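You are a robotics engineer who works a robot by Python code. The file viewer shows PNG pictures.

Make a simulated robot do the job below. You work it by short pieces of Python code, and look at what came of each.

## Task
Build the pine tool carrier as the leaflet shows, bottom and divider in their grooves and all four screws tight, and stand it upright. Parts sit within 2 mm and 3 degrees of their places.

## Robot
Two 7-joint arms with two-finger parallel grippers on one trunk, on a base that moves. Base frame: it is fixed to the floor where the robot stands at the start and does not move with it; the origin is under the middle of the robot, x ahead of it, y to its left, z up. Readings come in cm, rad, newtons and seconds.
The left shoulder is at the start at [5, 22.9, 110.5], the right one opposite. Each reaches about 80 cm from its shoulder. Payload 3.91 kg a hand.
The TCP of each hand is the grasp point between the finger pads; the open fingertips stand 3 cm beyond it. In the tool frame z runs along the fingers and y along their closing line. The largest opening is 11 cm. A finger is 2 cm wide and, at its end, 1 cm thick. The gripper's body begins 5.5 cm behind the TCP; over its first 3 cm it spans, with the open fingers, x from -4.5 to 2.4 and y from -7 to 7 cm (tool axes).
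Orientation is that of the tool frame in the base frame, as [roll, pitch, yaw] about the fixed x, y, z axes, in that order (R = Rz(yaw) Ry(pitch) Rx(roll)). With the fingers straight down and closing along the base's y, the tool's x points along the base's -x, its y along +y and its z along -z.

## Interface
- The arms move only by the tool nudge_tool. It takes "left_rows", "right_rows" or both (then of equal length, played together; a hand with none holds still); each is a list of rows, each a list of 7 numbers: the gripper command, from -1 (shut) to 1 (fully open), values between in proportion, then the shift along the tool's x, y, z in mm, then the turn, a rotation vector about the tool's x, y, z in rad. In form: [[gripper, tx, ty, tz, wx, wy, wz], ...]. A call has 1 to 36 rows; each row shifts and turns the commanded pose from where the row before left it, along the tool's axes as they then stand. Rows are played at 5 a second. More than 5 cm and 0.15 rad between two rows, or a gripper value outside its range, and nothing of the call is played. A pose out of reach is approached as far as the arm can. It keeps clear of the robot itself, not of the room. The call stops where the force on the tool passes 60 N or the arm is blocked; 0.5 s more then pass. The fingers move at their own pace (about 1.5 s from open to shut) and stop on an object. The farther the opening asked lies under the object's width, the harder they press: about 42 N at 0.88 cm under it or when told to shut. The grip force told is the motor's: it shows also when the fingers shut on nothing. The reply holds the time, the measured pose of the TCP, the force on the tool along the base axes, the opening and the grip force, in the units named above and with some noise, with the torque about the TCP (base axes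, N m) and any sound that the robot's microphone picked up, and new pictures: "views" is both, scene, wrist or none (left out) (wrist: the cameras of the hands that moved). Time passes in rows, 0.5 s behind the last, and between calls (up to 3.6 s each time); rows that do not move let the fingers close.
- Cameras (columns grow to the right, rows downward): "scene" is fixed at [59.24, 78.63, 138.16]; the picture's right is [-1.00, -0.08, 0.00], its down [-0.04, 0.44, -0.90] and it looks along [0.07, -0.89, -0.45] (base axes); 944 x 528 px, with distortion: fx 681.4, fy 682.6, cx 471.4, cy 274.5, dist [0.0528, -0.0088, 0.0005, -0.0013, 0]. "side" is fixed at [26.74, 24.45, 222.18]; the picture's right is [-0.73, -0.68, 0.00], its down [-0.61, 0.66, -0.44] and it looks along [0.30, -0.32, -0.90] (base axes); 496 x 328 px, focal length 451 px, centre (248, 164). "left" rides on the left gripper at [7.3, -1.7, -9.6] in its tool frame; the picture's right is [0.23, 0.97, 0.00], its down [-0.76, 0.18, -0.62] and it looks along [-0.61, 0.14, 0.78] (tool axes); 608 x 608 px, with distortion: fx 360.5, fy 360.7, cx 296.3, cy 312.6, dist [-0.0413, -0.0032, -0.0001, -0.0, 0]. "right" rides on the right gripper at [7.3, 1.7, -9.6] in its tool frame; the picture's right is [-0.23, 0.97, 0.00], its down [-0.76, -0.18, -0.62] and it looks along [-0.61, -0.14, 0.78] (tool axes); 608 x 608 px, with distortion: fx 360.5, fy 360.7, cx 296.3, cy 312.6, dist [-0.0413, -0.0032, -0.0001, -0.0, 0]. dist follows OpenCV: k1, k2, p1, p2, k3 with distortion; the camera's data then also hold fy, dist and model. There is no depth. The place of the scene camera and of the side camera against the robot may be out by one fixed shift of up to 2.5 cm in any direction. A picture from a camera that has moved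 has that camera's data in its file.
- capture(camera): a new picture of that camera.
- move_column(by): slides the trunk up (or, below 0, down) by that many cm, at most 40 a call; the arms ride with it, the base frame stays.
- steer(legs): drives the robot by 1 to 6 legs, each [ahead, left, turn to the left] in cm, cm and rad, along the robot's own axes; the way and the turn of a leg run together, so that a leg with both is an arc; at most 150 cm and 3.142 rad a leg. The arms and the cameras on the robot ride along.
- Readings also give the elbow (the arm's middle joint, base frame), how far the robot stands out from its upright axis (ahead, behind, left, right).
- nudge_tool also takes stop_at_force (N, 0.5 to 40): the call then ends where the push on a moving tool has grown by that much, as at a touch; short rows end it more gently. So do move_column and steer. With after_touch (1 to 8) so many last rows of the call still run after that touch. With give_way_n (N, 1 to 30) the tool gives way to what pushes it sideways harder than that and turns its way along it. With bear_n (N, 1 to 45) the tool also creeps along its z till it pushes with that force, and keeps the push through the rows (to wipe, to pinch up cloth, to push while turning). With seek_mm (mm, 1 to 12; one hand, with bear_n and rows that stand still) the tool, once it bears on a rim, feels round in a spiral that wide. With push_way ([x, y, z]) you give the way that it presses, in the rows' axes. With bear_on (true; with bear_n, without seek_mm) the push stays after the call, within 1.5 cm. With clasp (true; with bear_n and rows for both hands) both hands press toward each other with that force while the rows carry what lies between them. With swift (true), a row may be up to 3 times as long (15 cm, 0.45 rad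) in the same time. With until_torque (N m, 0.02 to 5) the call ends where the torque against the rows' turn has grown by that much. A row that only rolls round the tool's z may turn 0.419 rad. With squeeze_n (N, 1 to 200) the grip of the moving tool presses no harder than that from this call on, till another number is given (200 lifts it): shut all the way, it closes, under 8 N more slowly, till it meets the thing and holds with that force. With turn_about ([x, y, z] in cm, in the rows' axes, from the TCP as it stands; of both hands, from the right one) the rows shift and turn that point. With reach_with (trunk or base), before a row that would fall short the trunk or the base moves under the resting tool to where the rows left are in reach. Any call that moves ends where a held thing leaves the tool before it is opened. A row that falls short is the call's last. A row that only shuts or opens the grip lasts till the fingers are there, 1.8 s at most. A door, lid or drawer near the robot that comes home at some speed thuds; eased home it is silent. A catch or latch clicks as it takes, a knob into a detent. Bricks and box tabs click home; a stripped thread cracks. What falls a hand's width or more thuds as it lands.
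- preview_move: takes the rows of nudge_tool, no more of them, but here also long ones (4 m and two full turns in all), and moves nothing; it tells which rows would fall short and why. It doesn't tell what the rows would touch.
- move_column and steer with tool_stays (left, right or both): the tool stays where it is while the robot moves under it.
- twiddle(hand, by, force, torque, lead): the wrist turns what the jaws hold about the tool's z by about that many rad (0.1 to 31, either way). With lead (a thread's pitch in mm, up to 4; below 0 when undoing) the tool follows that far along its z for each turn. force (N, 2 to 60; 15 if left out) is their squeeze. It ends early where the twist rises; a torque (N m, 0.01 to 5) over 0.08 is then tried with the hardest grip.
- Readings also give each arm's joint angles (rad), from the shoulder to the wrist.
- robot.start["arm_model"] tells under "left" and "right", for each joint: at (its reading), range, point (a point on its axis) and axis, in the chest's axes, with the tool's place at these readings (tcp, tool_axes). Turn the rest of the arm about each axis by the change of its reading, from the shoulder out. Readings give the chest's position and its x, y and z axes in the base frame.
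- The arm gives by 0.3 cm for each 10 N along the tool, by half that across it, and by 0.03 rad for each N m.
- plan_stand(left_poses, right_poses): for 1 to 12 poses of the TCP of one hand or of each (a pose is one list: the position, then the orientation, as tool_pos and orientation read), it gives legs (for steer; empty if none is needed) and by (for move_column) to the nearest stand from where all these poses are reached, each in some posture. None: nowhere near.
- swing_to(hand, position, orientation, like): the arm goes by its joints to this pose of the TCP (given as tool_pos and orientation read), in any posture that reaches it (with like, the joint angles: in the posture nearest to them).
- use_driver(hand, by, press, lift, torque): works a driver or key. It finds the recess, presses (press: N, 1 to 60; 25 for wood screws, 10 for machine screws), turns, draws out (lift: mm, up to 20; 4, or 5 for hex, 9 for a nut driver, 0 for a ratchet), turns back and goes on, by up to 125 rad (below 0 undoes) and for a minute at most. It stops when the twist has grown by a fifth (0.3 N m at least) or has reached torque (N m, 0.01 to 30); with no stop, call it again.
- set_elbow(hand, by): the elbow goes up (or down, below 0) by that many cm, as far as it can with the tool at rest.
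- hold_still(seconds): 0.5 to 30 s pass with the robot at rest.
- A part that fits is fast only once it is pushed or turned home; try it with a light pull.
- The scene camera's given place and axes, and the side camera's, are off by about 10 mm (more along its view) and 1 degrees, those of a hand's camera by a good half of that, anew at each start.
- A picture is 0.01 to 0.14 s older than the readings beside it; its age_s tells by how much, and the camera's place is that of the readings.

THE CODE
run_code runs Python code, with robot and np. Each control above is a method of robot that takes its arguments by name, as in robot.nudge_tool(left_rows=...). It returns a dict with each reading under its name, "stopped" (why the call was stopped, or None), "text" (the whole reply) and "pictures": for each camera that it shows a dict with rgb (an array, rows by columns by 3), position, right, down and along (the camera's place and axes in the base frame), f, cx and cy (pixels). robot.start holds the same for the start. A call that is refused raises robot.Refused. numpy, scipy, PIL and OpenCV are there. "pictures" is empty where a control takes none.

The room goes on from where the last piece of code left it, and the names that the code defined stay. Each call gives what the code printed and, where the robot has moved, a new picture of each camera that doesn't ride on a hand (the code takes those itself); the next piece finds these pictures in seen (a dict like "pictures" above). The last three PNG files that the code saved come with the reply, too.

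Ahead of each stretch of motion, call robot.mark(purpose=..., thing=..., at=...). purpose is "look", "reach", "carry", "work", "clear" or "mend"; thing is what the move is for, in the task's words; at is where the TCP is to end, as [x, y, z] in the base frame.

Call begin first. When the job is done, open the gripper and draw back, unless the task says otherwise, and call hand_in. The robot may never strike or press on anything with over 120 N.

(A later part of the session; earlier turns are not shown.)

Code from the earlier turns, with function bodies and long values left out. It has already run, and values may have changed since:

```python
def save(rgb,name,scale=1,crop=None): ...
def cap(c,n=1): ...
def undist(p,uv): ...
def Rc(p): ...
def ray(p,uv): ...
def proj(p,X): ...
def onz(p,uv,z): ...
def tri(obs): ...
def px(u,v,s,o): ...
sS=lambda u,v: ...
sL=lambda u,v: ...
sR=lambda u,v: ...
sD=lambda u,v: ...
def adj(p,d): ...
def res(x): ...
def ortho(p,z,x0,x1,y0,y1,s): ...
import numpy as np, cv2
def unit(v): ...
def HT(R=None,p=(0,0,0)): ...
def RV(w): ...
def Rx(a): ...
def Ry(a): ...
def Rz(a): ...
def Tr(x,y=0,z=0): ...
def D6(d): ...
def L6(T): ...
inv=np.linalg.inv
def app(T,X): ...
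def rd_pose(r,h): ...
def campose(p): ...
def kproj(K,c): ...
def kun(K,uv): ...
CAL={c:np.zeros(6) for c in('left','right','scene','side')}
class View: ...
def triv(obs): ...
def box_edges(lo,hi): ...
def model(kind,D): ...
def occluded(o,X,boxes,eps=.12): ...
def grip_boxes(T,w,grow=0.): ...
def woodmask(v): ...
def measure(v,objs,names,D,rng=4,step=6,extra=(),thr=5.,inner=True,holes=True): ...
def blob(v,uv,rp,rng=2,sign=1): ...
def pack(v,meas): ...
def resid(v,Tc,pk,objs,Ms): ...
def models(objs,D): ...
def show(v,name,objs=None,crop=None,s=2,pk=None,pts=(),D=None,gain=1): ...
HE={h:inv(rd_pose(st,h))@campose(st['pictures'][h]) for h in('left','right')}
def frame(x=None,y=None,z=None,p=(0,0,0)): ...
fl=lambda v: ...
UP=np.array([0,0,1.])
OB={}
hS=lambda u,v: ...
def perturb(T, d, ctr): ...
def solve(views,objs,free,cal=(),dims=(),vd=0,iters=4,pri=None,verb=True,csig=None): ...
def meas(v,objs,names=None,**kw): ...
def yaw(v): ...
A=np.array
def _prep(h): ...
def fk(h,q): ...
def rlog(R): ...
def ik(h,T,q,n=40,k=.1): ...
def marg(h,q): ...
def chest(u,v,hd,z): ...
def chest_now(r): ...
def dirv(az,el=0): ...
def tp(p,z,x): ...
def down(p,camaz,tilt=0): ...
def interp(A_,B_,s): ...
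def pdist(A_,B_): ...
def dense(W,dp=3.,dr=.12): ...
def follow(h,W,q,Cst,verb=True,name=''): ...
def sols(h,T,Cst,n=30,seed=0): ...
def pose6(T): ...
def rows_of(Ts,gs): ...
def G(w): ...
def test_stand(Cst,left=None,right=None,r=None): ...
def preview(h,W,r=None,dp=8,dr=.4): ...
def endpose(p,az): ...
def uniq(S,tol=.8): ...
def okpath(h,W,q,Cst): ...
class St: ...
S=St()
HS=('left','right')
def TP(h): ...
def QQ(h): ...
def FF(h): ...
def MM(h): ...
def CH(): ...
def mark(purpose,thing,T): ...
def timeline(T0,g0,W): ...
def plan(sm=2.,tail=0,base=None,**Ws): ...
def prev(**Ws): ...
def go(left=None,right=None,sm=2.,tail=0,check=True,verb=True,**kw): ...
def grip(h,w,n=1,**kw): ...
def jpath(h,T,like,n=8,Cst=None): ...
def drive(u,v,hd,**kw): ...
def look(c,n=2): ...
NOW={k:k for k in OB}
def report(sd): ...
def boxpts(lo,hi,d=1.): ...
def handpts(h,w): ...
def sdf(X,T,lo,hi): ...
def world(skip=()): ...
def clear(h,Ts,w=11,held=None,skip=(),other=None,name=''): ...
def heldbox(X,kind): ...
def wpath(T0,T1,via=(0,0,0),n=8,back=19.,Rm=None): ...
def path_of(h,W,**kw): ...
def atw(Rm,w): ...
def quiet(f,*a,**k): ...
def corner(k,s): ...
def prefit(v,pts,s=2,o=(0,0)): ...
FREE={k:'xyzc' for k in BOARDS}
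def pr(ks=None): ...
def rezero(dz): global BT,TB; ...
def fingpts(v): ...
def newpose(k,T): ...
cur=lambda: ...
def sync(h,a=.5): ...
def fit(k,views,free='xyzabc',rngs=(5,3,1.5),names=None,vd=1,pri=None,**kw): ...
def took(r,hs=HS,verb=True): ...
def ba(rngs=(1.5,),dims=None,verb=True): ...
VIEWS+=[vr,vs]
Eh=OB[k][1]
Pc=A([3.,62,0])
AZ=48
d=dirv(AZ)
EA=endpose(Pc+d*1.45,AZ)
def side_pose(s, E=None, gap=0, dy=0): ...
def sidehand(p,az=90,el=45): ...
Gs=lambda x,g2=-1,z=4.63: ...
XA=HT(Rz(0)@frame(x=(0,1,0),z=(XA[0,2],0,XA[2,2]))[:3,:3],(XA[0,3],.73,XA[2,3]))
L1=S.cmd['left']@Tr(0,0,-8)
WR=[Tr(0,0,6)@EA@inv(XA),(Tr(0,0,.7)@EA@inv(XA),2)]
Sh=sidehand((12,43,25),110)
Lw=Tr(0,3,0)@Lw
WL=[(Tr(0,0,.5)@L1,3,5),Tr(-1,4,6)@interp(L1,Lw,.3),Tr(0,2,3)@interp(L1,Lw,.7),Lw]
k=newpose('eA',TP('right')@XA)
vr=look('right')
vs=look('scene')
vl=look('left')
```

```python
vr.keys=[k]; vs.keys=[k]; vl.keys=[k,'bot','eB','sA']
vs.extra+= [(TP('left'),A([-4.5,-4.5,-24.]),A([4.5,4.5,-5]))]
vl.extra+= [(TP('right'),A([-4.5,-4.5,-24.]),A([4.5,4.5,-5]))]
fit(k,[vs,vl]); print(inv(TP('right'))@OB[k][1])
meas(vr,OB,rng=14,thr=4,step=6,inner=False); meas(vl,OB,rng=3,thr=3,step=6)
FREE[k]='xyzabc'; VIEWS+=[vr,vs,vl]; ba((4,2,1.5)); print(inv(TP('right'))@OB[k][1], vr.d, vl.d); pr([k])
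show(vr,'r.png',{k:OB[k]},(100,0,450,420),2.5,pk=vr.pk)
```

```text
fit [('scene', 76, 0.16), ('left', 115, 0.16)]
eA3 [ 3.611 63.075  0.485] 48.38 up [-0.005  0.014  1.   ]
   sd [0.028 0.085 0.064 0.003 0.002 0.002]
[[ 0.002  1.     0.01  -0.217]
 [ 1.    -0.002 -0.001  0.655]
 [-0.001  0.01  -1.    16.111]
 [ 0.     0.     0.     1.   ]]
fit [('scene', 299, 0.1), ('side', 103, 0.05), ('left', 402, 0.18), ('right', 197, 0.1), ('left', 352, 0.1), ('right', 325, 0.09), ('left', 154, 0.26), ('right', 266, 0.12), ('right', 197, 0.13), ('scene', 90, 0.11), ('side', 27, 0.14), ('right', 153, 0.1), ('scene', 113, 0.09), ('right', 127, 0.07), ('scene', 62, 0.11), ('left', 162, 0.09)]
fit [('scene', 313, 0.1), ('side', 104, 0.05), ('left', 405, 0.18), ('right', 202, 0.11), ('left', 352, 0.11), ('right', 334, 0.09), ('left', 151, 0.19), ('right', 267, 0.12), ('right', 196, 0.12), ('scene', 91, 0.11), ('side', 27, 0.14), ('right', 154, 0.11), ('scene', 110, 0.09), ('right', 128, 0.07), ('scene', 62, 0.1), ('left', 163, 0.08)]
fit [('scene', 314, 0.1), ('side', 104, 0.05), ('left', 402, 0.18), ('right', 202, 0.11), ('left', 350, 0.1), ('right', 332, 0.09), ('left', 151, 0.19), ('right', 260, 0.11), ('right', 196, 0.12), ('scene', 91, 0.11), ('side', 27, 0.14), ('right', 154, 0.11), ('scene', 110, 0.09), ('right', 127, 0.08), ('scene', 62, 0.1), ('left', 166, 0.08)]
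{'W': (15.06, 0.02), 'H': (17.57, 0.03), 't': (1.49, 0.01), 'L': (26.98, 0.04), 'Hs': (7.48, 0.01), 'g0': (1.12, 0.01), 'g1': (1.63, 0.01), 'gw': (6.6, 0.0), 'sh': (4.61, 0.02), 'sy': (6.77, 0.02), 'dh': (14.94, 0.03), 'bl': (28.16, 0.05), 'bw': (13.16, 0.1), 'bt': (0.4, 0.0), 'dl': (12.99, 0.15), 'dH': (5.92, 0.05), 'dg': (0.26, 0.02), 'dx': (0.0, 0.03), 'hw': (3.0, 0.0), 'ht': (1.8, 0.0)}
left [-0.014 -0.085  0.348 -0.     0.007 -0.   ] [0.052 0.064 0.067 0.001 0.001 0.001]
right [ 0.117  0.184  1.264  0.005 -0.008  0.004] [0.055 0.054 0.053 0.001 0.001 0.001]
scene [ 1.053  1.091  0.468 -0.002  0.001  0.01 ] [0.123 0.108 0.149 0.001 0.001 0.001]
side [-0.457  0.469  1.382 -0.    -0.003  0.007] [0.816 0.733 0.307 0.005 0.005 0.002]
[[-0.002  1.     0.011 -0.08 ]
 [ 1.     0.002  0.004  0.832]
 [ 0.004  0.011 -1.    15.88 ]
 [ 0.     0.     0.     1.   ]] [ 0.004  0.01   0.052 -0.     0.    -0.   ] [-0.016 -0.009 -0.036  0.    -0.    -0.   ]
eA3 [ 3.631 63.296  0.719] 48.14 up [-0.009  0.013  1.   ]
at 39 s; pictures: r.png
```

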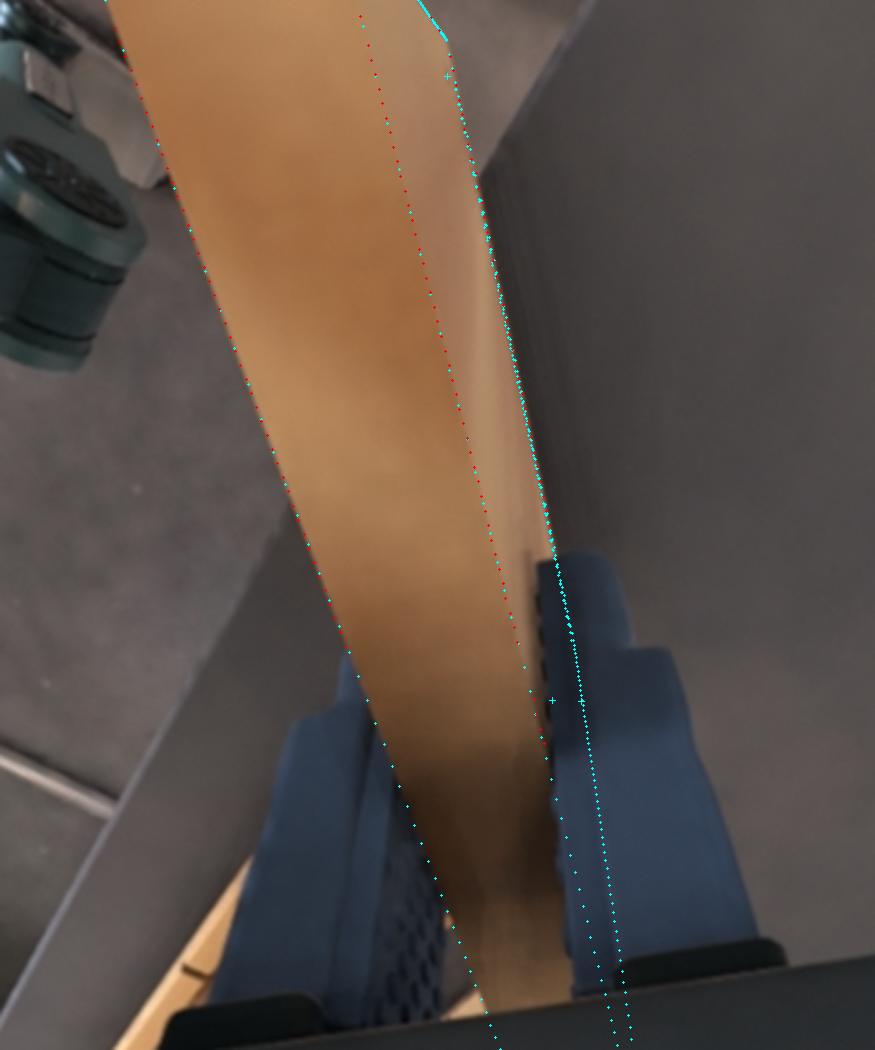

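```python
def _pose(s,cal,d):
    if s.tool is None: return s.T0@D6(cal)
    s._tl=s.tool@D6(d); return s._tl@HE[s.c]@D6(cal)
View.pose=_pose
_resid0=resid
def resid(v,Tc,pk,objs,Ms):
    r=_resid0(v,Tc,pk,objs,Ms); t=getattr(v,'tie',None)
    if t:
        key,ax=t; m=Ms[objs[key][0]]; X=inv(objs[key][1])@v._tl; mid=(m['lo'][ax]+m['hi'][ax])/2
        e=np.array([(app(X,[0,0,1.])[ax]-mid)/.015,X[ax,0]/.002,X[ax,2]/.003])*.8
        r=np.r_[r,np.repeat(e/10,100)]
    return r
vr.tie=(k,0); ba((1.5,)); XA=inv(vr._tl)@OB[k][1]; print(XA); pr([k])
# aim: board upright; correct by what is measured
Tn=vr.tool@D6(vr.d); want=HT(Rz(AZ),EA[:3,3])@inv(XA); corr=want@inv(Tn)
T1=Tr(0,0,.45)@corr@S.cmd['right']; print(L6(inv(S.cmd['right'])@T1))
go(right=[(T1,.5)],check=False)
r=go(right=[(Tr(0,0,-.9)@T1,.15)],sm=0,check=False,stop_at_force=3)
print((TP('right')@XA)[:3])
```

```text
fit [('scene', 313, 0.1), ('side', 104, 0.05), ('left', 407, 0.17), ('right', 209, 0.11), ('left', 351, 0.1), ('right', 333, 0.09), ('left', 158, 0.21), ('right', 259, 0.11), ('right', 197, 0.11), ('scene', 91, 0.11), ('side', 27, 0.14), ('right', 154, 0.09), ('scene', 110, 0.09), ('right', 428, 0.06), ('scene', 62, 0.09), ('left', 166, 0.08)]
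{'W': (15.06, 0.02), 'H': (17.56, 0.03), 't': (1.48, 0.01), 'L': (26.98, 0.04), 'Hs': (7.48, 0.01), 'g0': (1.12, 0.01), 'g1': (1.63, 0.01), 'gw': (6.6, 0.0), 'sh': (4.61, 0.02), 'sy': (6.77, 0.02), 'dh': (14.93, 0.03), 'bl': (28.17, 0.05), 'bw': (13.16, 0.1), 'bt': (0.4, 0.0), 'dl': (12.98, 0.15), 'dH': (5.92, 0.05), 'dg': (0.27, 0.02), 'dx': (0.0, 0.03), 'hw': (3.0, 0.0), 'ht': (1.8, 0.0)}
left [-0.006 -0.103  0.371  0.     0.007 -0.001] [0.052 0.063 0.067 0.001 0.001 0.001]
right [-0.023  0.19   1.286  0.005 -0.006  0.004] [0.024 0.053 0.053 0.001 0.001 0.001]
scene [ 1.137  1.094  0.577 -0.003  0.     0.01 ] [0.117 0.106 0.141 0.001 0.001 0.001]
side [-0.436  0.411  1.453 -0.001 -0.003  0.007] [0.817 0.734 0.306 0.005 0.005 0.002]
[[-0.002  1.     0.01  -0.079]
 [ 1.     0.002  0.002  0.719]
 [ 0.002  0.01  -1.    15.835]
 [ 0.     0.     0.     1.   ]]
eA3 [ 3.619 63.249  0.698] 48.18 up [-0.008  0.014  1.   ]
[-0.16  -0.016  0.248 -0.008 -0.014  0.003]
R [ 3.54 62.54 16.37] err [-0.12  0.19  0.03] [-0.002  0.007  0.003] F [-1.1  1.2 -0.2] M [-0.04  0.   -0.03] w 1.46 42.0 q [ 1.55  0.21 -1.54  1.79 -1.58  1.6  -0.83]
STOP: stopped in row 6 (right hand): the force on the tool changed by as much as was asked; the commanded pose now lies on the row's line, as far along as the tool got {'stopped in row 6 (right hand)': "the force on the tool changed by as much as was asked; the commanded pose now lies on the row's line, as far along as the tool got"}
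R [ 3.71 62.65 15.74] err [0.05 0.29 0.3 ] [-0.003  0.006  0.003] F [-0.1 -0.3  0.5] M [-0.04 -0.    0.02] w 1.46 41.6 q [ 1.54  0.21 -1.55  1.79 -1.59  1.59 -0.83]
[[ 0.671 -0.742 -0.006  4.239]
 [ 0.742  0.671  0.006 63.168]
 [-0.001 -0.008  1.    -0.094]]
at 42 s; pictures: scene, side
```

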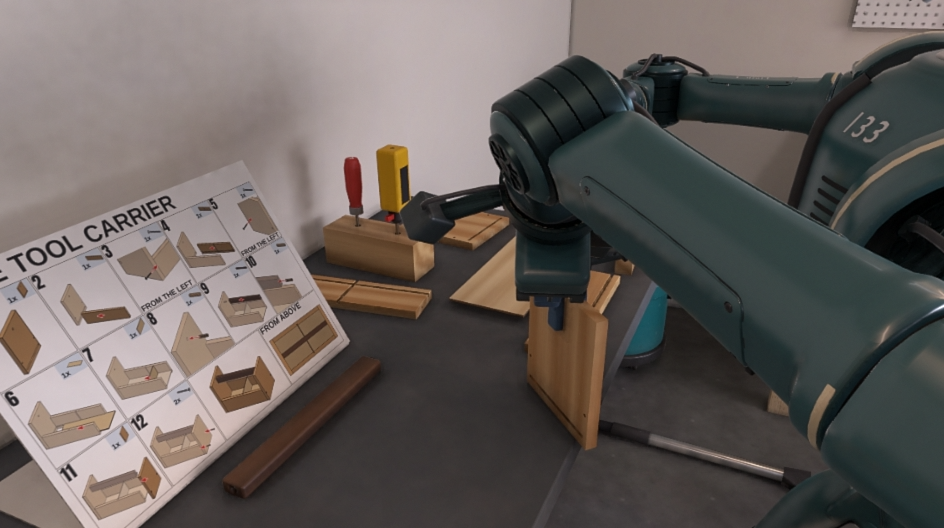

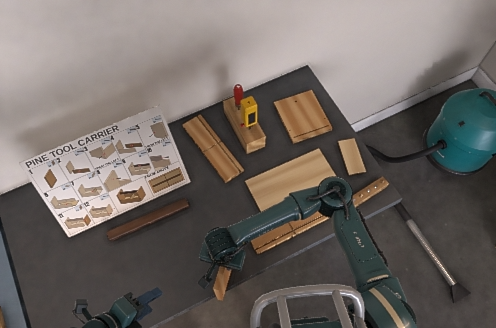

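```python
import re
def go(left=None,right=None,sm=2.,tail=0,check=True,verb=True,**kw):
    if check and not prev(left=left,right=right,sm=sm): raise RuntimeError('out of reach')
    pl=plan(sm=sm,tail=tail,left=left,right=right); n=len(next(iter(pl.values()))[1]); k=int(np.ceil(n/36)); cuts=np.linspace(0,n,k+1).round().astype(int)
    for a,b in zip(cuts[:-1],cuts[1:]):
        r=robot.nudge_tool(**{h+'_rows':rows_of(L[a:b+1],g[a:b]) for h,(L,g) in pl.items()},**kw)
        took(r,verb=False)
        for h,(L,g) in pl.items():
            S.cmd[h]=L[b]; S.g[h]=g[b-1]
            if r['stopped']:
                m=re.search(r'row (\d+)',r['stopped']); i=a+int(m.group(1)) if m else b; i=min(i,b); S.g[h]=g[i-1]
                dv=L[i][:3,3]-L[i-1][:3,3]
                if np.linalg.norm(dv)>1e-6: dv=unit(dv); S.cmd[h]=Tr(dv*((TP(h)[:3,3]-L[i][:3,3])@dv))@L[i]
                else: S.cmd[h]=L[i]
        if verb and (b==n or r['stopped']):
            if r['stopped']: print('STOP',r['stopped'][:110])
            took({q:v for q,v in r.items() if not q.startswith('stopped')},list(pl)); S.last=r
        if r['stopped']: break
    return r
S.cmd['right']=Tr(0,0,TP('right')[2,3]-T1[2,3])@T1
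rezero(-.1); EA=endpose(Pc+d*1.45,AZ)
for h in HS: sync(h,.4)
k=newpose('eA',HT(Rz(47.9),(4.2,63.15,0)))
GW=lambda x,sg=1: tp((x,-.75+3.15,3.74),(0,-1,0),(sg,0,0))
Tg=OB['sA'][1]@GW(-5.5); print(Tg[:3,3],yaw(Tg[:3,0]))
c=S.cmd['right']
W=[(Tr(0,0,7)@c,2.5,5),(Tr(2,-12,8)@interp(c,Tg,.0),4,8.7),Tr(0,2,14)@Tg,(Tr(0,0,5)@Tg,3)]
clear('right',path_of('right',W+[Tg]),5,skip=['sA']); 
XS=inv(Tg)@OB['sA'][1]; Sh=sidehand((12,43,25),110)
prev(right=W+[Tg,Tr(0,0,10)@Tg,Sh@inv(XS)])
mark('clear','first end board',Tr(0,0,7)@c); grip('right',5)
mark('reach','near side board',Tg); go(right=W,tail=1)
vr=look('right'); vs=look('scene'); vl=look('left')
show(vr,'r.png',cur(),s=1.5); show(vs,'s.png',cur(),(450,200,780,480),3); show(vl,'l.png',cur(),s=1.5)
```

```text
[ 8.942 32.376  3.161] 90.12436429707506
clear right  [('fing', 'table', 0.2, 19), ('fing', 'eA', 1.6, 0), ('fing', 'bot', 2.5, 19), ('body', 'eA', 3.8, 0)]
preview 36 rows: every row is in reach
STOP: None {'left_mean force': [-0.22, 0.14, 0.03], 'right_mean force': [0.08, -0.01, 0.09]}
R [ 3.51 62.56 15.83] err [-0.17  0.09 -0.01] [-0.002  0.004  0.002] F [1.4 0.6 0. ] M [0.01 0.01 0.01] w 4.97 0.0 q [ 1.54  0.21 -1.55  1.79 -1.59  1.59 -0.83]
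preview 18 rows: every row is in reach
R [ 8.93 32.52  7.86] err [-0.01  0.14 -0.3 ] [-0.     0.008  0.006] F [-0.6  0.2  0. ] M [-0.01  0.02  0.04] w 8.68 0.1 q [ 1.35  1.04 -1.56  1.88 -1.73  1.44 -0.73]
at 47 s; pictures: scene, side, r.png, s.png, l.png
```

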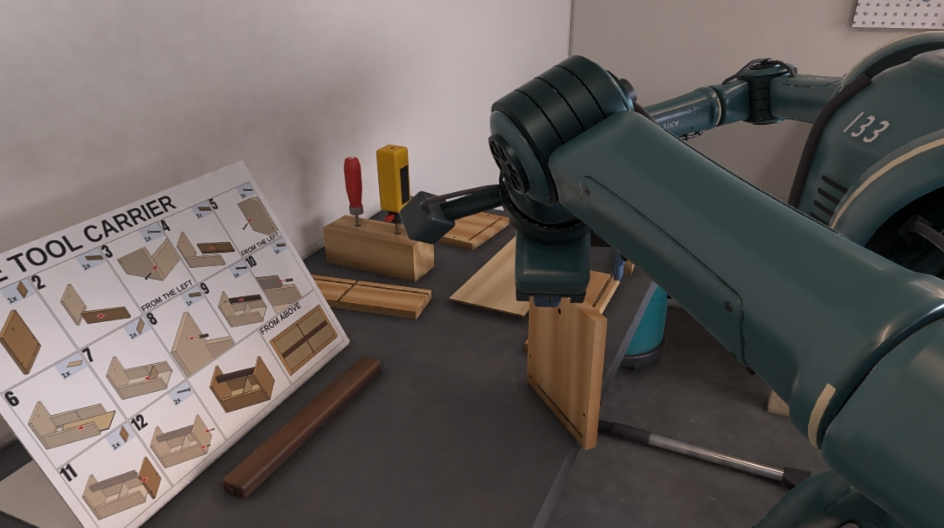

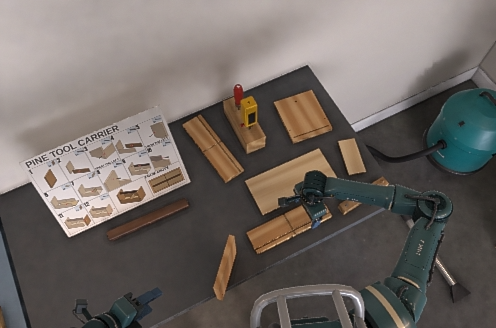

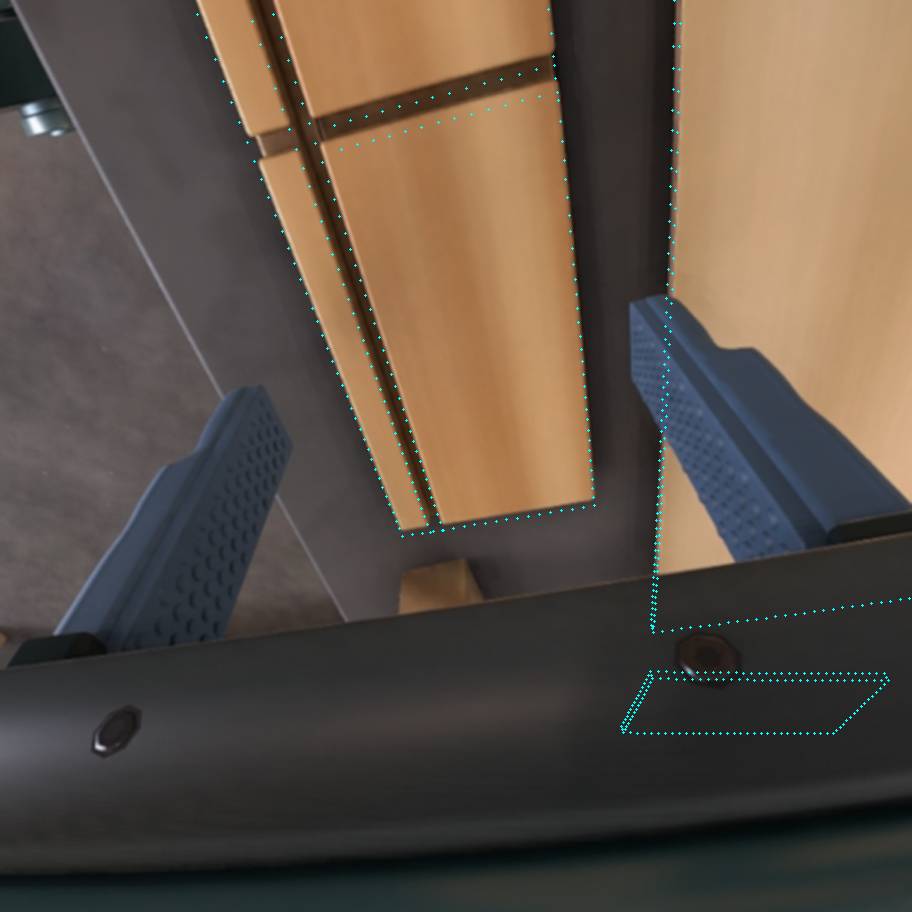

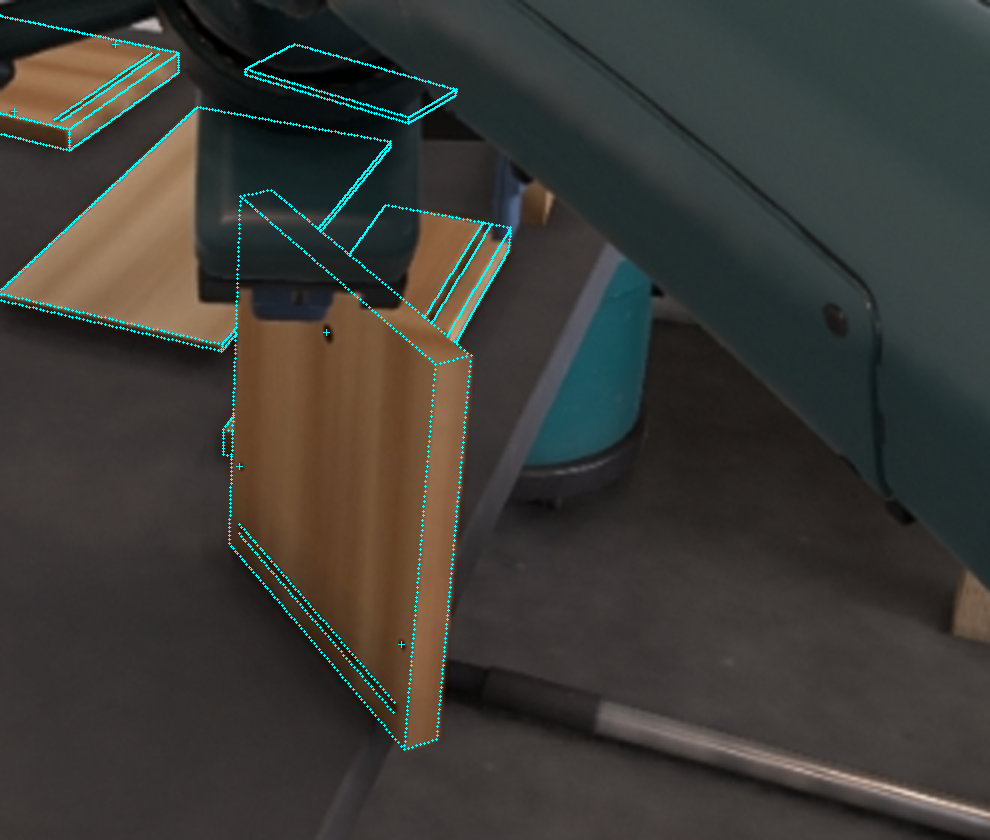

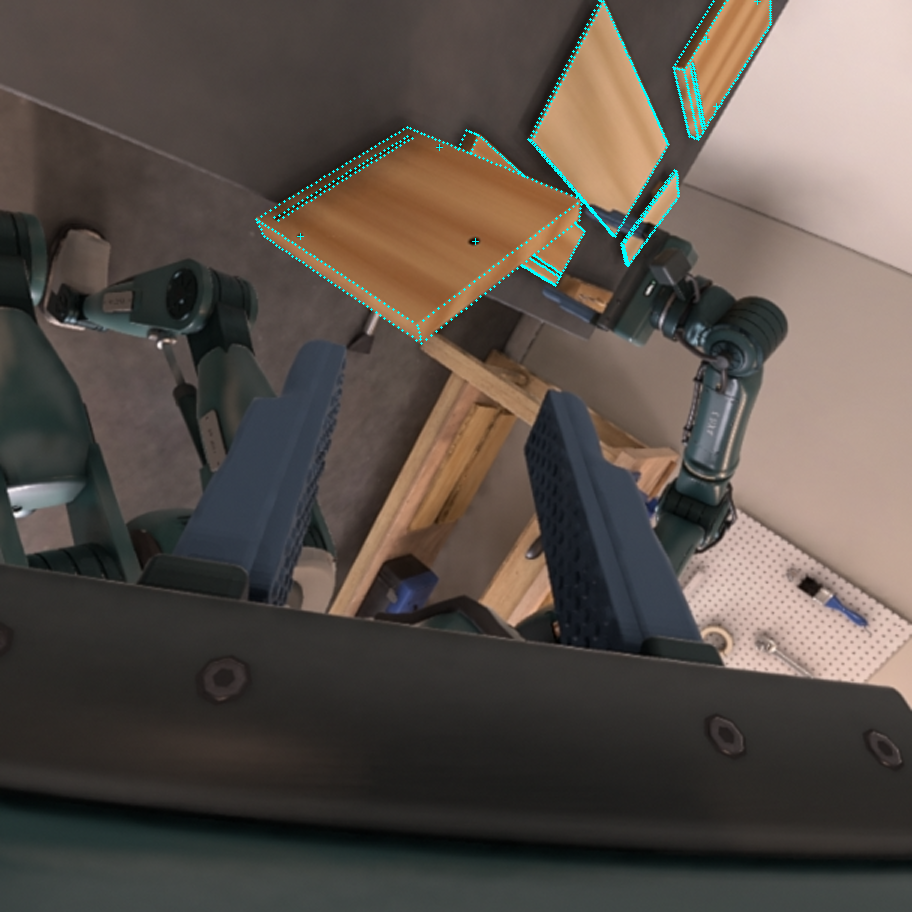

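```python
vr.keys=['sA','bot']; vs.keys=[k]; vl.keys=[k,'bot','eB']
vs.extra+= [(TP('left'),A([-4.5,-4.5,-24.]),A([4.5,4.5,-5]))]
prefit(vr,[(corner('sA',(-1,1,-1)),(401,530)),(corner('sA',(-1,1,1)),(594,498)),(app(OB['sA'][1],[.26,.74,7.48]),(553,51)),(app(OB['sA'][1],[-.26,.74,0]),(260,162))],1.5)
for v in(vr,vs,vl): meas(v,OB,rng=3,thr=3,step=6)
FREE[k]='xyzc'; VIEWS+=[vr,vs,vl]; ba((2,1.5)); pr(list(FREE)); print([np.round(v.d,3) for v in VIEWS if v.tool is not None])
show(vr,'r.png',cur(),(100,0,500,420),2.5,pk=vr.pk)
```

```text
[-0.247 -0.053 -0.159 -0.     0.003  0.001] [ 0.8 -0.4  0.2 -0.1  0.4  1.1 -1.1 -0.8]
fit [('scene', 313, 0.11), ('side', 104, 0.05), ('left', 407, 0.15), ('right', 201, 0.09), ('left', 353, 0.11), ('right', 330, 0.09), ('left', 154, 0.2), ('right', 267, 0.14), ('right', 197, 0.12), ('scene', 91, 0.12), ('side', 27, 0.14), ('right', 153, 0.09), ('scene', 110, 0.09), ('right', 426, 0.06), ('scene', 62, 0.09), ('left', 162, 0.08), ('right', 334, 0.1), ('scene', 65, 0.1), ('left', 182, 0.08)]
fit [('scene', 314, 0.1), ('side', 104, 0.05), ('left', 408, 0.15), ('right', 200, 0.09), ('left', 353, 0.1), ('right', 329, 0.09), ('left', 158, 0.19), ('right', 258, 0.14), ('right', 197, 0.11), ('scene', 91, 0.12), ('side', 27, 0.13), ('right', 154, 0.09), ('scene', 110, 0.09), ('right', 427, 0.06), ('scene', 62, 0.09), ('left', 166, 0.07), ('right', 332, 0.09), ('scene', 65, 0.1), ('left', 184, 0.09)]
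{'W': (15.05, 0.02), 'H': (17.54, 0.02), 't': (1.49, 0.01), 'L': (26.94, 0.04), 'Hs': (7.47, 0.01), 'g0': (1.1, 0.01), 'g1': (1.63, 0.01), 'gw': (6.6, 0.0), 'sh': (4.6, 0.01), 'sy': (6.77, 0.02), 'dh': (14.91, 0.03), 'bl': (28.16, 0.05), 'bw': (13.14, 0.03), 'bt': (0.4, 0.0), 'dl': (12.97, 0.15), 'dH': (5.91, 0.05), 'dg': (0.27, 0.01), 'dx': (-0.0, 0.02), 'hw': (3.0, 0.0), 'ht': (1.8, 0.0)}
left [ 0.033 -0.108  0.439  0.     0.006 -0.001] [0.045 0.057 0.061 0.001 0.001 0.001]
right [-0.002  0.267  1.345  0.007 -0.006  0.004] [0.022 0.045 0.044 0.001 0.001 0.001]
scene [ 1.101  1.057  0.607 -0.003  0.     0.009] [0.11  0.098 0.137 0.001 0.001 0.001]
side [-0.471  0.37   1.581 -0.001 -0.003  0.007] [0.799 0.73  0.3   0.005 0.005 0.002]
eA [ 7.88  62.297  1.504] 1.79 up [1. 0. 0.]
eB [33.616 14.708  1.576] -5.86 up [1. 0. 0.]
sA [ 5.235 37.937  0.758] 90.09 up [0. 1. 0.]
sB [46.201 44.322  0.671] -171.15 up [0. 1. 0.]
bot [21.867 29.849  1.435] 88.83 up [0. 0. 1.]
div [20.481  7.225  1.454] 74.43 up [1. 0. 0.]
eA1 [-4.881 62.671  1.517] -0.05 up [1. 0. 0.]
eA2 [ 1.841 67.897 18.129] -74.88 up [ 0.866 -0.007  0.5  ]
eA3 [ 3.671 63.229  0.776] 48.2 up [-0.007  0.014  1.   ]
eA4 [ 4.2   63.091 -0.06 ] 47.89 up [0. 0. 1.]
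[array([ 0.009, -0.01 , -0.026, -0.   , -0.   ,  0.   ]), array([-0.004,  0.026, -0.015, -0.   , -0.   , -0.   ]), array([-0.024,  0.011,  0.027,  0.   , -0.   ,  0.   ]), array([-0.015, -0.03 ,  0.069,  0.001,  0.   , -0.   ]), array([-0.005, -0.017,  0.04 , -0.   , -0.   , -0.   ]), array([ 0.04 ,  0.112, -0.028,  0.   , -0.001,  0.001]), array([ 0.072,  0.028, -0.049, -0.   ,  0.   ,  0.   ]), array([-0.005, -0.005,  0.013, -0.   ,  0.   ,  0.   ]), array([-0.011,  0.071,  0.069, -0.   , -0.   ,  0.   ]), array([ 0.013,  0.003, -0.026,  0.   ,  0.   , -0.   ]), array([-0.107, -0.02 , -0.033,  0.   ,  0.   , -0.001]), array([ 0.002,  0.015, -0.003,  0.   , -0.   , -0.   ])]
at 47 s; pictures: r.png
```

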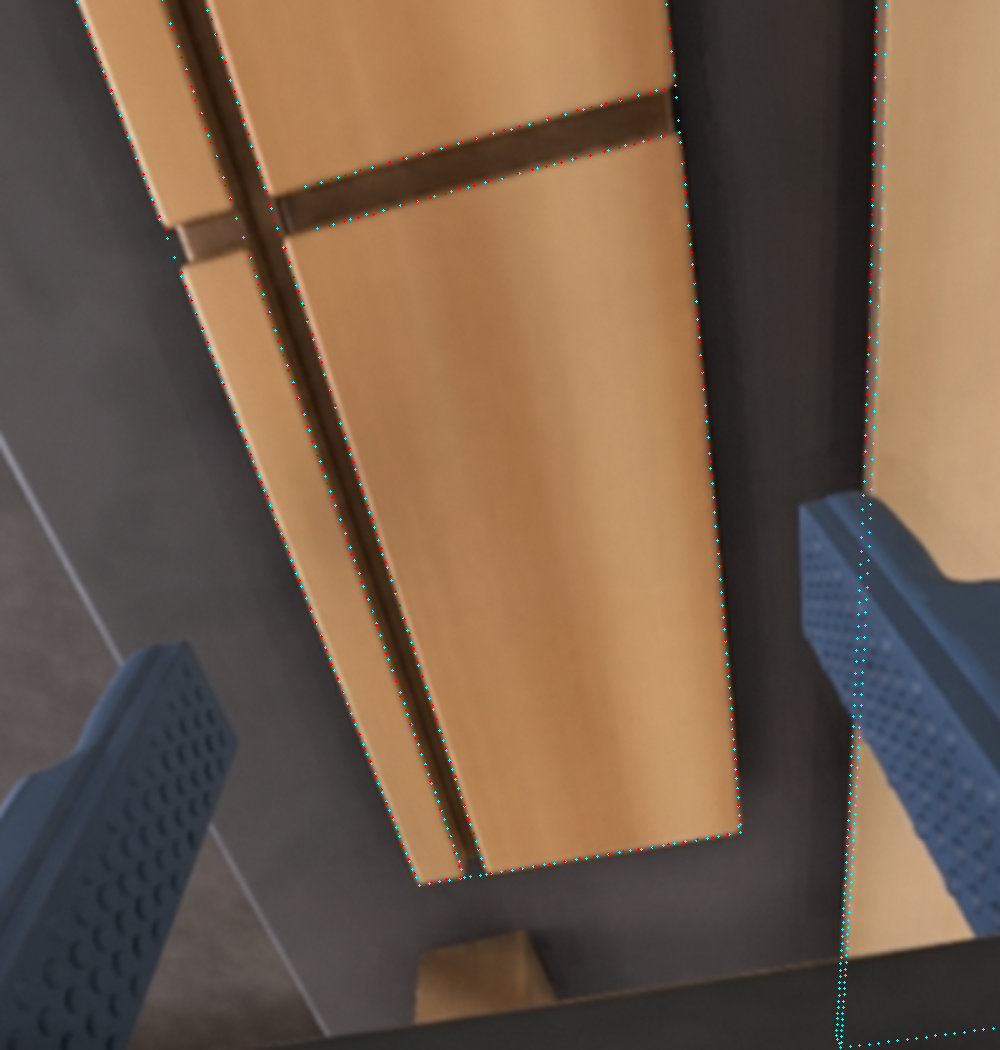

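```python
sync('right',.7)
Tg=OB['sA'][1]@GW(-5.5)
mark('reach','near side board',Tg); go(right=[(Tr(0,0,1)@Tg,2),(Tg,.7)],check=False)
grip('right',0)
XS=inv(TP('right'))@OB['sA'][1]; print(XS)
XS=inv(GW(XS[0,3]*-1))
XS[2,3]=TP('right')[2,3]-.75; print(XS)
Sh=sidehand((12,43,25),110); Lp=Sh@Tr(0,0,8.5)@Gs(1)
WR=[(Tr(0,0,2)@S.cmd['right'],1.5),Tr(2,-2,14)@S.cmd['right'],Tr(2,-3,1)@interp(Tr(2,-2,14)@S.cmd['right'],Sh@inv(XS),.6),Sh@inv(XS)]
WL=[Tr(0,0,3)@interp(S.cmd['left'],Lp,.3),Lp]
pl=plan(left=WL,right=WR)
clear('right',pl['right'][0],7.5,heldbox(XS,'side'),skip=['sA'],other=(pl['left'][0],5)); clear('left',pl['left'][0],5,skip=['sA'])
prev(left=WL,right=WR)
```

```text
R [ 9.1  32.53  3.2 ] err [0.12 0.08 0.04] [ 0.003  0.001 -0.001] F [ 0.7 -0.7  0.8] M [-0.02 -0.02  0.  ] w 8.68 0.0 q [ 1.26  1.01 -1.59  1.83 -1.8   1.34 -0.73]
STOP: None {'left_mean force': [-0.13, -0.02, 0.09], 'right_mean force': [0.16, 0.21, -0.03]}
R [ 9.1  32.54  3.19] err [0.11 0.09 0.03] [ 0.003  0.001 -0.001] F [1.2 0.5 0.2] M [-0.   -0.02  0.  ] w 7.47 42.6 q [ 1.26  1.01 -1.59  1.83 -1.8   1.34 -0.73]
[[ 1.     0.003  0.001  5.395]
 [-0.001 -0.001  1.    -3.858]
 [ 0.003 -1.    -0.001  2.45 ]
 [ 0.     0.     0.     1.   ]]
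[[ 1.     0.     0.     5.395]
 [ 0.     0.     1.    -3.74 ]
 [-0.    -1.    -0.     2.44 ]
 [ 0.     0.     0.     1.   ]]
clear right  [('held', 'table', -0.0, 0), ('fing', 'table', 0.2, 0), ('fing', 'bot', 1.4, 0), ('held', 'bot', 2.4, 2), ('held', 'rack', 2.9, 3)]
clear left  []
preview 22 rows: every row is in reach
at 50 s; pictures: scene, side
```

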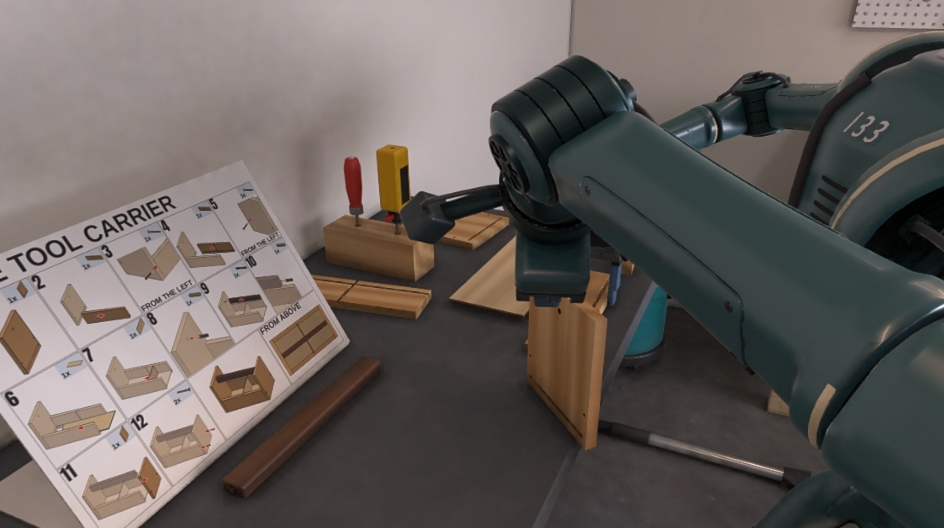

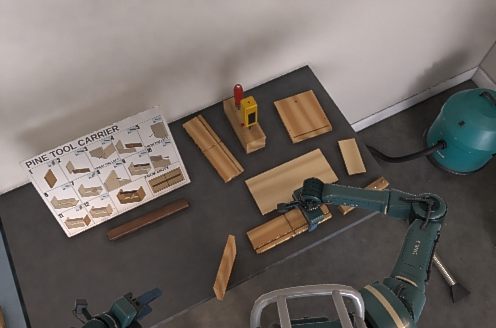

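```python
mark('carry','near side board',Sh@inv(XS)); go(left=WL,right=WR,tail=1,check=False)
k=newpose('sA',TP('right')@XS)
vr=look('right'); vl=look('left')
vr.keys=[k]; vl.keys=[k]; T0=OB[k][1]
fit(k,[vr,vl]); print(L6(inv(T0)@OB[k][1]), inv(TP('right'))@OB[k][1])
show(vr,'r.png',cur(),s=1.5,pk=vr.pk); show(vl,'l.png',cur(),s=1.5,pk=vl.pk)
```

```text
L [ 7.88 51.34 34.39] err [-0.01 -0.04  0.11] [-0.007  0.002 -0.003] F [-0.2 -0.2 -0.1] M [-0.01 -0.06  0.01] w 4.98 0.1 q [ 1.43  0.26 -0.97  1.86 -1.79  1.4   1.87]
R [16.75 45.5  29.49] err [-0.01 -0.21  0.12] [ 0.004 -0.003  0.002] F [ 0.   0.5 -1.5] M [ 0.03 -0.08  0.01] w 7.47 42.3 q [ 1.49  0.67 -1.14  1.29 -0.98  1.66 -2.75]
fit [('right', 343, 0.23), ('left', 180, 0.22)]
sA1 [11.882 42.831 24.983] -160.06 up [-0.01   0.703  0.711]
   sd [0.058 0.052 0.048 0.002 0.001 0.001]
[ 0.106 -0.132 -0.028 -0.002  0.002 -0.006] [[ 1.     0.006  0.002  5.501]
 [-0.002 -0.002  1.    -3.768]
 [ 0.006 -1.    -0.002  2.572]
 [ 0.     0.     0.     1.   ]]
at 55 s; pictures: scene, side, r.png, l.png
```

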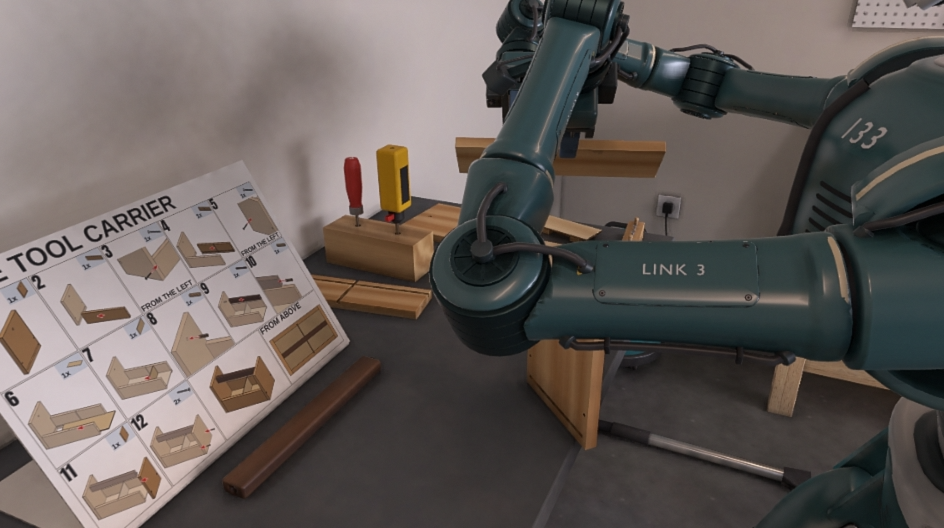

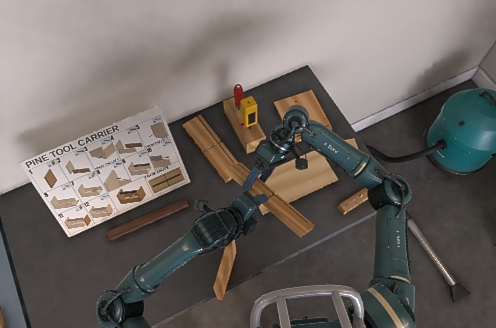

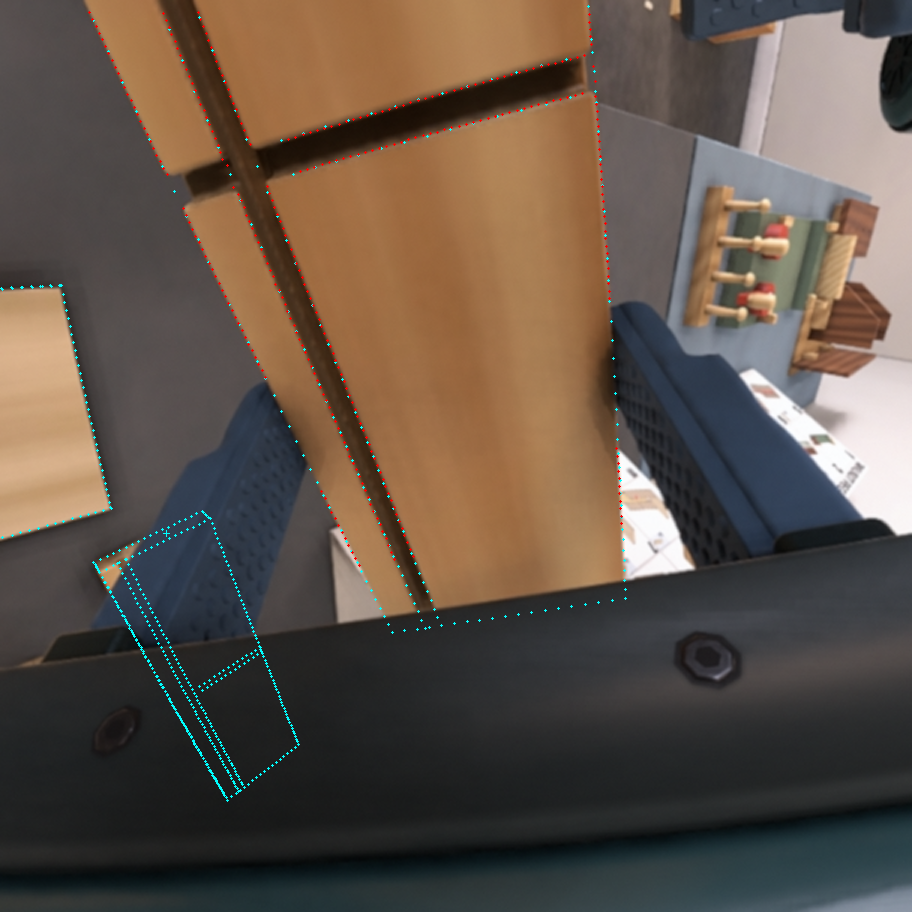

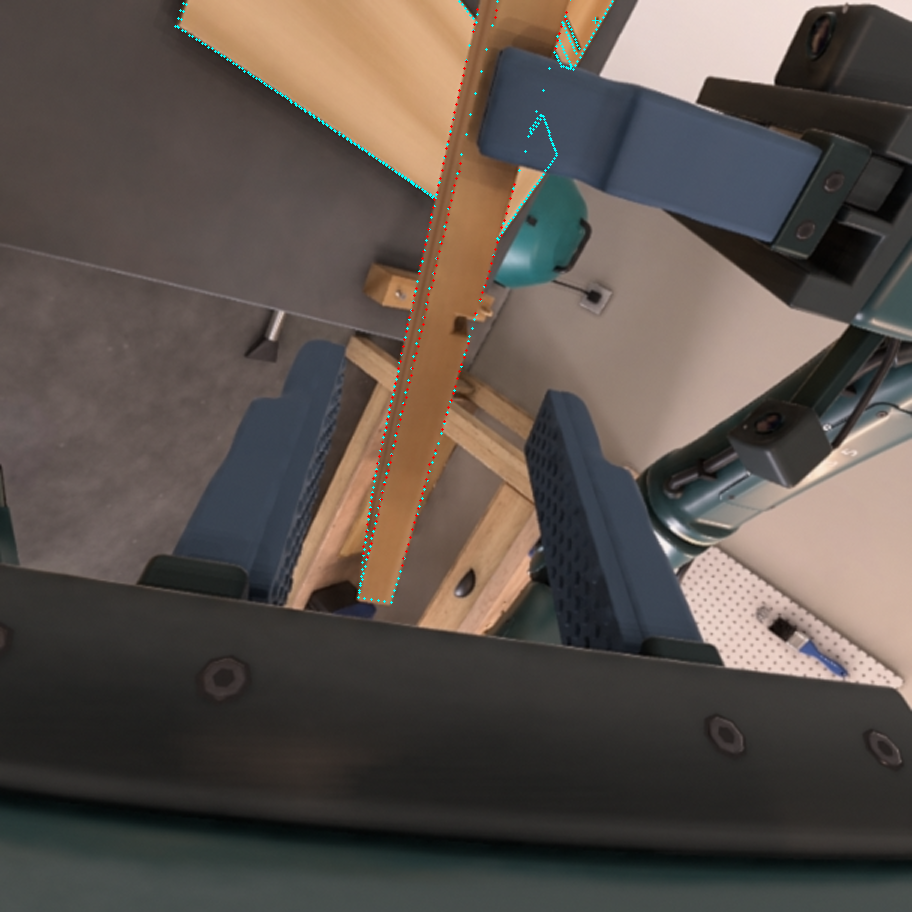

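```python
vr.tie=(k,2); FREE[k]='xyzabc'; vl.keys=[k,'bot']; vr.keys=[k,'bot']; VIEWS+=[vr,vl]; ba(verb=False); print(CAL['left'],CAL['right'])
Sh=OB[k][1]; sync('left',.3); sync('right',.3)
T=Sh@Gs(1,z=5.2); clear('left',[T],4,skip=['sA'],other=([TP('right')],7.5))
mark('reach','near side board',T); go(left=[(T,2,3.5)])
grip('left',0)
XL=inv(TP('left'))@Sh; print(XL)
```

```text
[-0.01  -0.089  0.41   0.     0.007 -0.001] [-0.015  0.263  1.342  0.006 -0.005  0.004]
clear left  [('body', 'other0', 1.7, 0), ('body', 'other4', 3.2, 0), ('body', 'other3', 3.5, 0), ('fing', 'other3', 4.5, 0), ('fing', 'other4', 4.5, 0)]
preview 7 rows: every row is in reach
L [ 9.56 45.99 28.57] err [-0.07  0.04 -0.1 ] [-0.002  0.003 -0.002] F [ 0.2 -0.8 -0.8] M [-0.02 -0.01  0.01] w 3.51 0.0 q [ 1.36  0.14 -1.09  1.74 -1.94  1.29  1.84]
STOP: None {'left_mean force': [-0.43, 0.2, 0.11], 'right_mean force': [0.52, -0.28, -1.37]}
L [ 9.57 45.98 28.57] err [-0.05  0.02 -0.1 ] [ 0.    -0.003 -0.001] F [-0.6 -0.3 -0.3] M [ 0.04 -0.07  0.  ] w 1.45 41.7 q [ 1.36  0.14 -1.1   1.74 -1.94  1.29  1.84]
[[-1.     0.003  0.002  1.035]
 [ 0.003  1.     0.001  0.089]
 [-0.002  0.001 -1.     5.16 ]
 [ 0.     0.     0.     1.   ]]
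at 58 s; pictures: scene, side
```

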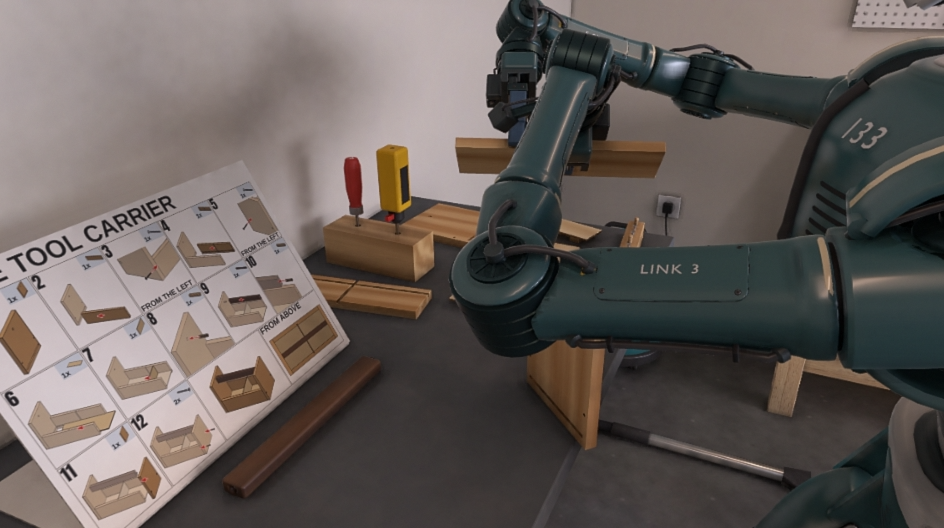

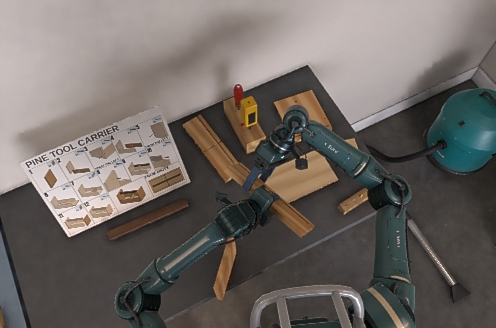

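```python
XL=inv(Gs(XL[0,3],z=XL[2,3]))
EA=OB[NOW['eA']][1].copy(); EA[2,3]=0
Pk=side_pose(-1,EA,1.3,1.2); Tk=Pk@inv(XL)
C2=chest(-22,50,12,117.3); M2=CH()@inv(C2)
TgB=OB['sB'][1]@GW(11.2); Rst=M2@Tr(-8,-6,20)@TgB; print(Rst[:3,3])
c=S.cmd['right']; WR0=[(c@Tr(0,0,-5),2.5,9.3)]
WR=[Tr(0,-4,2)@interp(c@Tr(0,0,-5),Rst,.5),Rst]
c=S.cmd['left']; mid=down((15,55,27),yaw(c[:3,0])-60)
WL=[down((11,50,28),yaw(c[:3,0])-15),mid,Tr(0,-3,22)@Tk@HT(Rz(25)),Tr(0,0,14)@Tk,(Tr(0,0,.6)@Tk,2.5)]
print(yaw(c[:3,0]),yaw(mid[:3,0]),yaw(WL[2][:3,0]),yaw(Tk[:3,0]))
b={'right':WR0[0][0]}
pl=plan(left=WL,right=WR,base=b)
clear('left',pl['left'][0],1.5,heldbox(XL,'side'),skip=['sA'],other=(pl['right'][0],9.3)); clear('right',pl['right'][0],9.3,skip=['sA'])
prev(right=WR0+WR); prev(left=[c,c]+WL,right=WR0+WR+[Rst])
```

```text
[11.602 40.338 22.645]
19.927820631848473 -40.072179368151524 -157.10975350912713 -132.1097535091271
clear left  [('body', 'other3', 0.0, 8), ('body', 'other4', 0.3, 9), ('held', 'eA', 0.5, 30), ('held', 'table', 0.6, 38), ('held', 'han', 1.2, 38)]
clear right  []
preview 11 rows: every row is in reach
preview 38 rows: every row is in reach
at 58 s; pictures: scene, side
```

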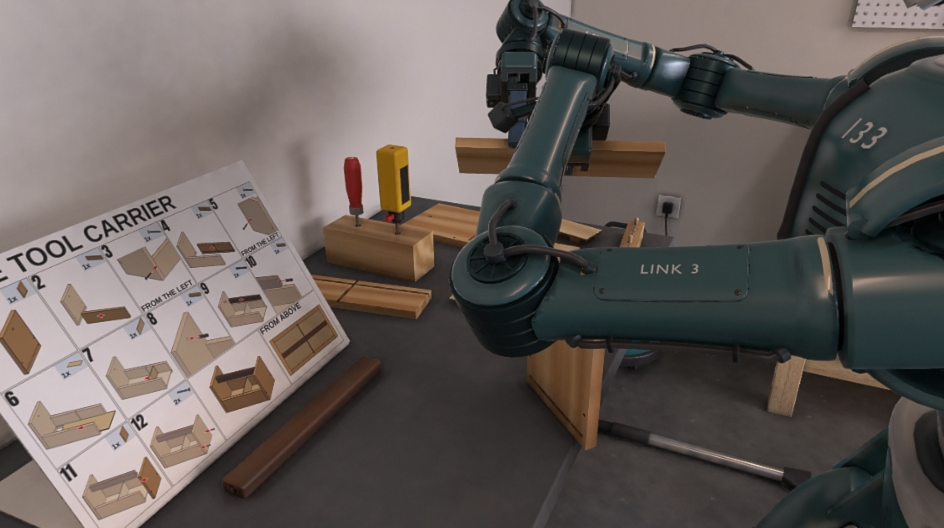

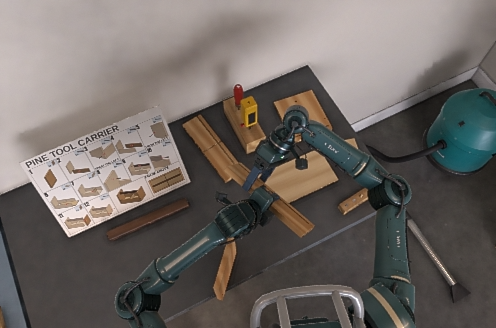

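```python
Rst=Tr(3,-14,2)@Rst
WR=[Tr(0,-2,2)@interp(WR0[0][0],Rst,.5),Rst]
WL=[down((12,52,28),5),down((17,60,27),-55),Tr(2,0,21)@Tk@HT(Rz(-15)),Tr(*(d*2+UP*13))@Tk,Tr(*(d*1+UP*4.5))@Tk,(Tr(0,0,2.2)@Tk,2),(Tr(0,0,.6)@Tk,1.2)]
pl=plan(left=WL,right=WR,base=b)
clear('left',pl['left'][0],1.5,heldbox(XL,'side'),skip=['sA'],other=(pl['right'][0],9.3)); clear('right',pl['right'][0],9.3,skip=['sA'])
mark('clear','near side board',WR0[0][0]); grip('right',9.3); go(right=WR0)
prev(left=WL,right=WR)
```

```text
clear left  [('held', 'table', 0.6, 31), ('body', 'other4', 1.0, 4), ('held', 'han', 1.1, 29), ('body', 'other3', 1.1, 5), ('held', 'eA', 1.3, 31)]
clear right  []
STOP: None {'left_mean force': [-0.18, -0.1, -0.03], 'right_mean force': [0.25, -0.25, -0.6]}
R [16.78 45.5  29.48] err [ 0.03 -0.15  0.07] [ 0.    -0.001 -0.002] F [-0.3  0.2 -0.1] M [ 0.01  0.04 -0.02] w 9.26 0.1 q [ 1.49  0.67 -1.14  1.29 -0.98  1.66 -2.75]
preview 4 rows: every row is in reach
R [17.76 42.18 33.2 ] err [-0.2  -0.14  0.26] [0.004 0.002 0.   ] F [-0.1  0.2 -0.2] M [-0.03 -0.    0.  ] w 9.26 0.0 q [ 1.56  0.66 -1.12  1.15 -0.96  1.78 -2.79]
preview 31 rows: every row is in reach
at 60 s; pictures: scene, side
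```

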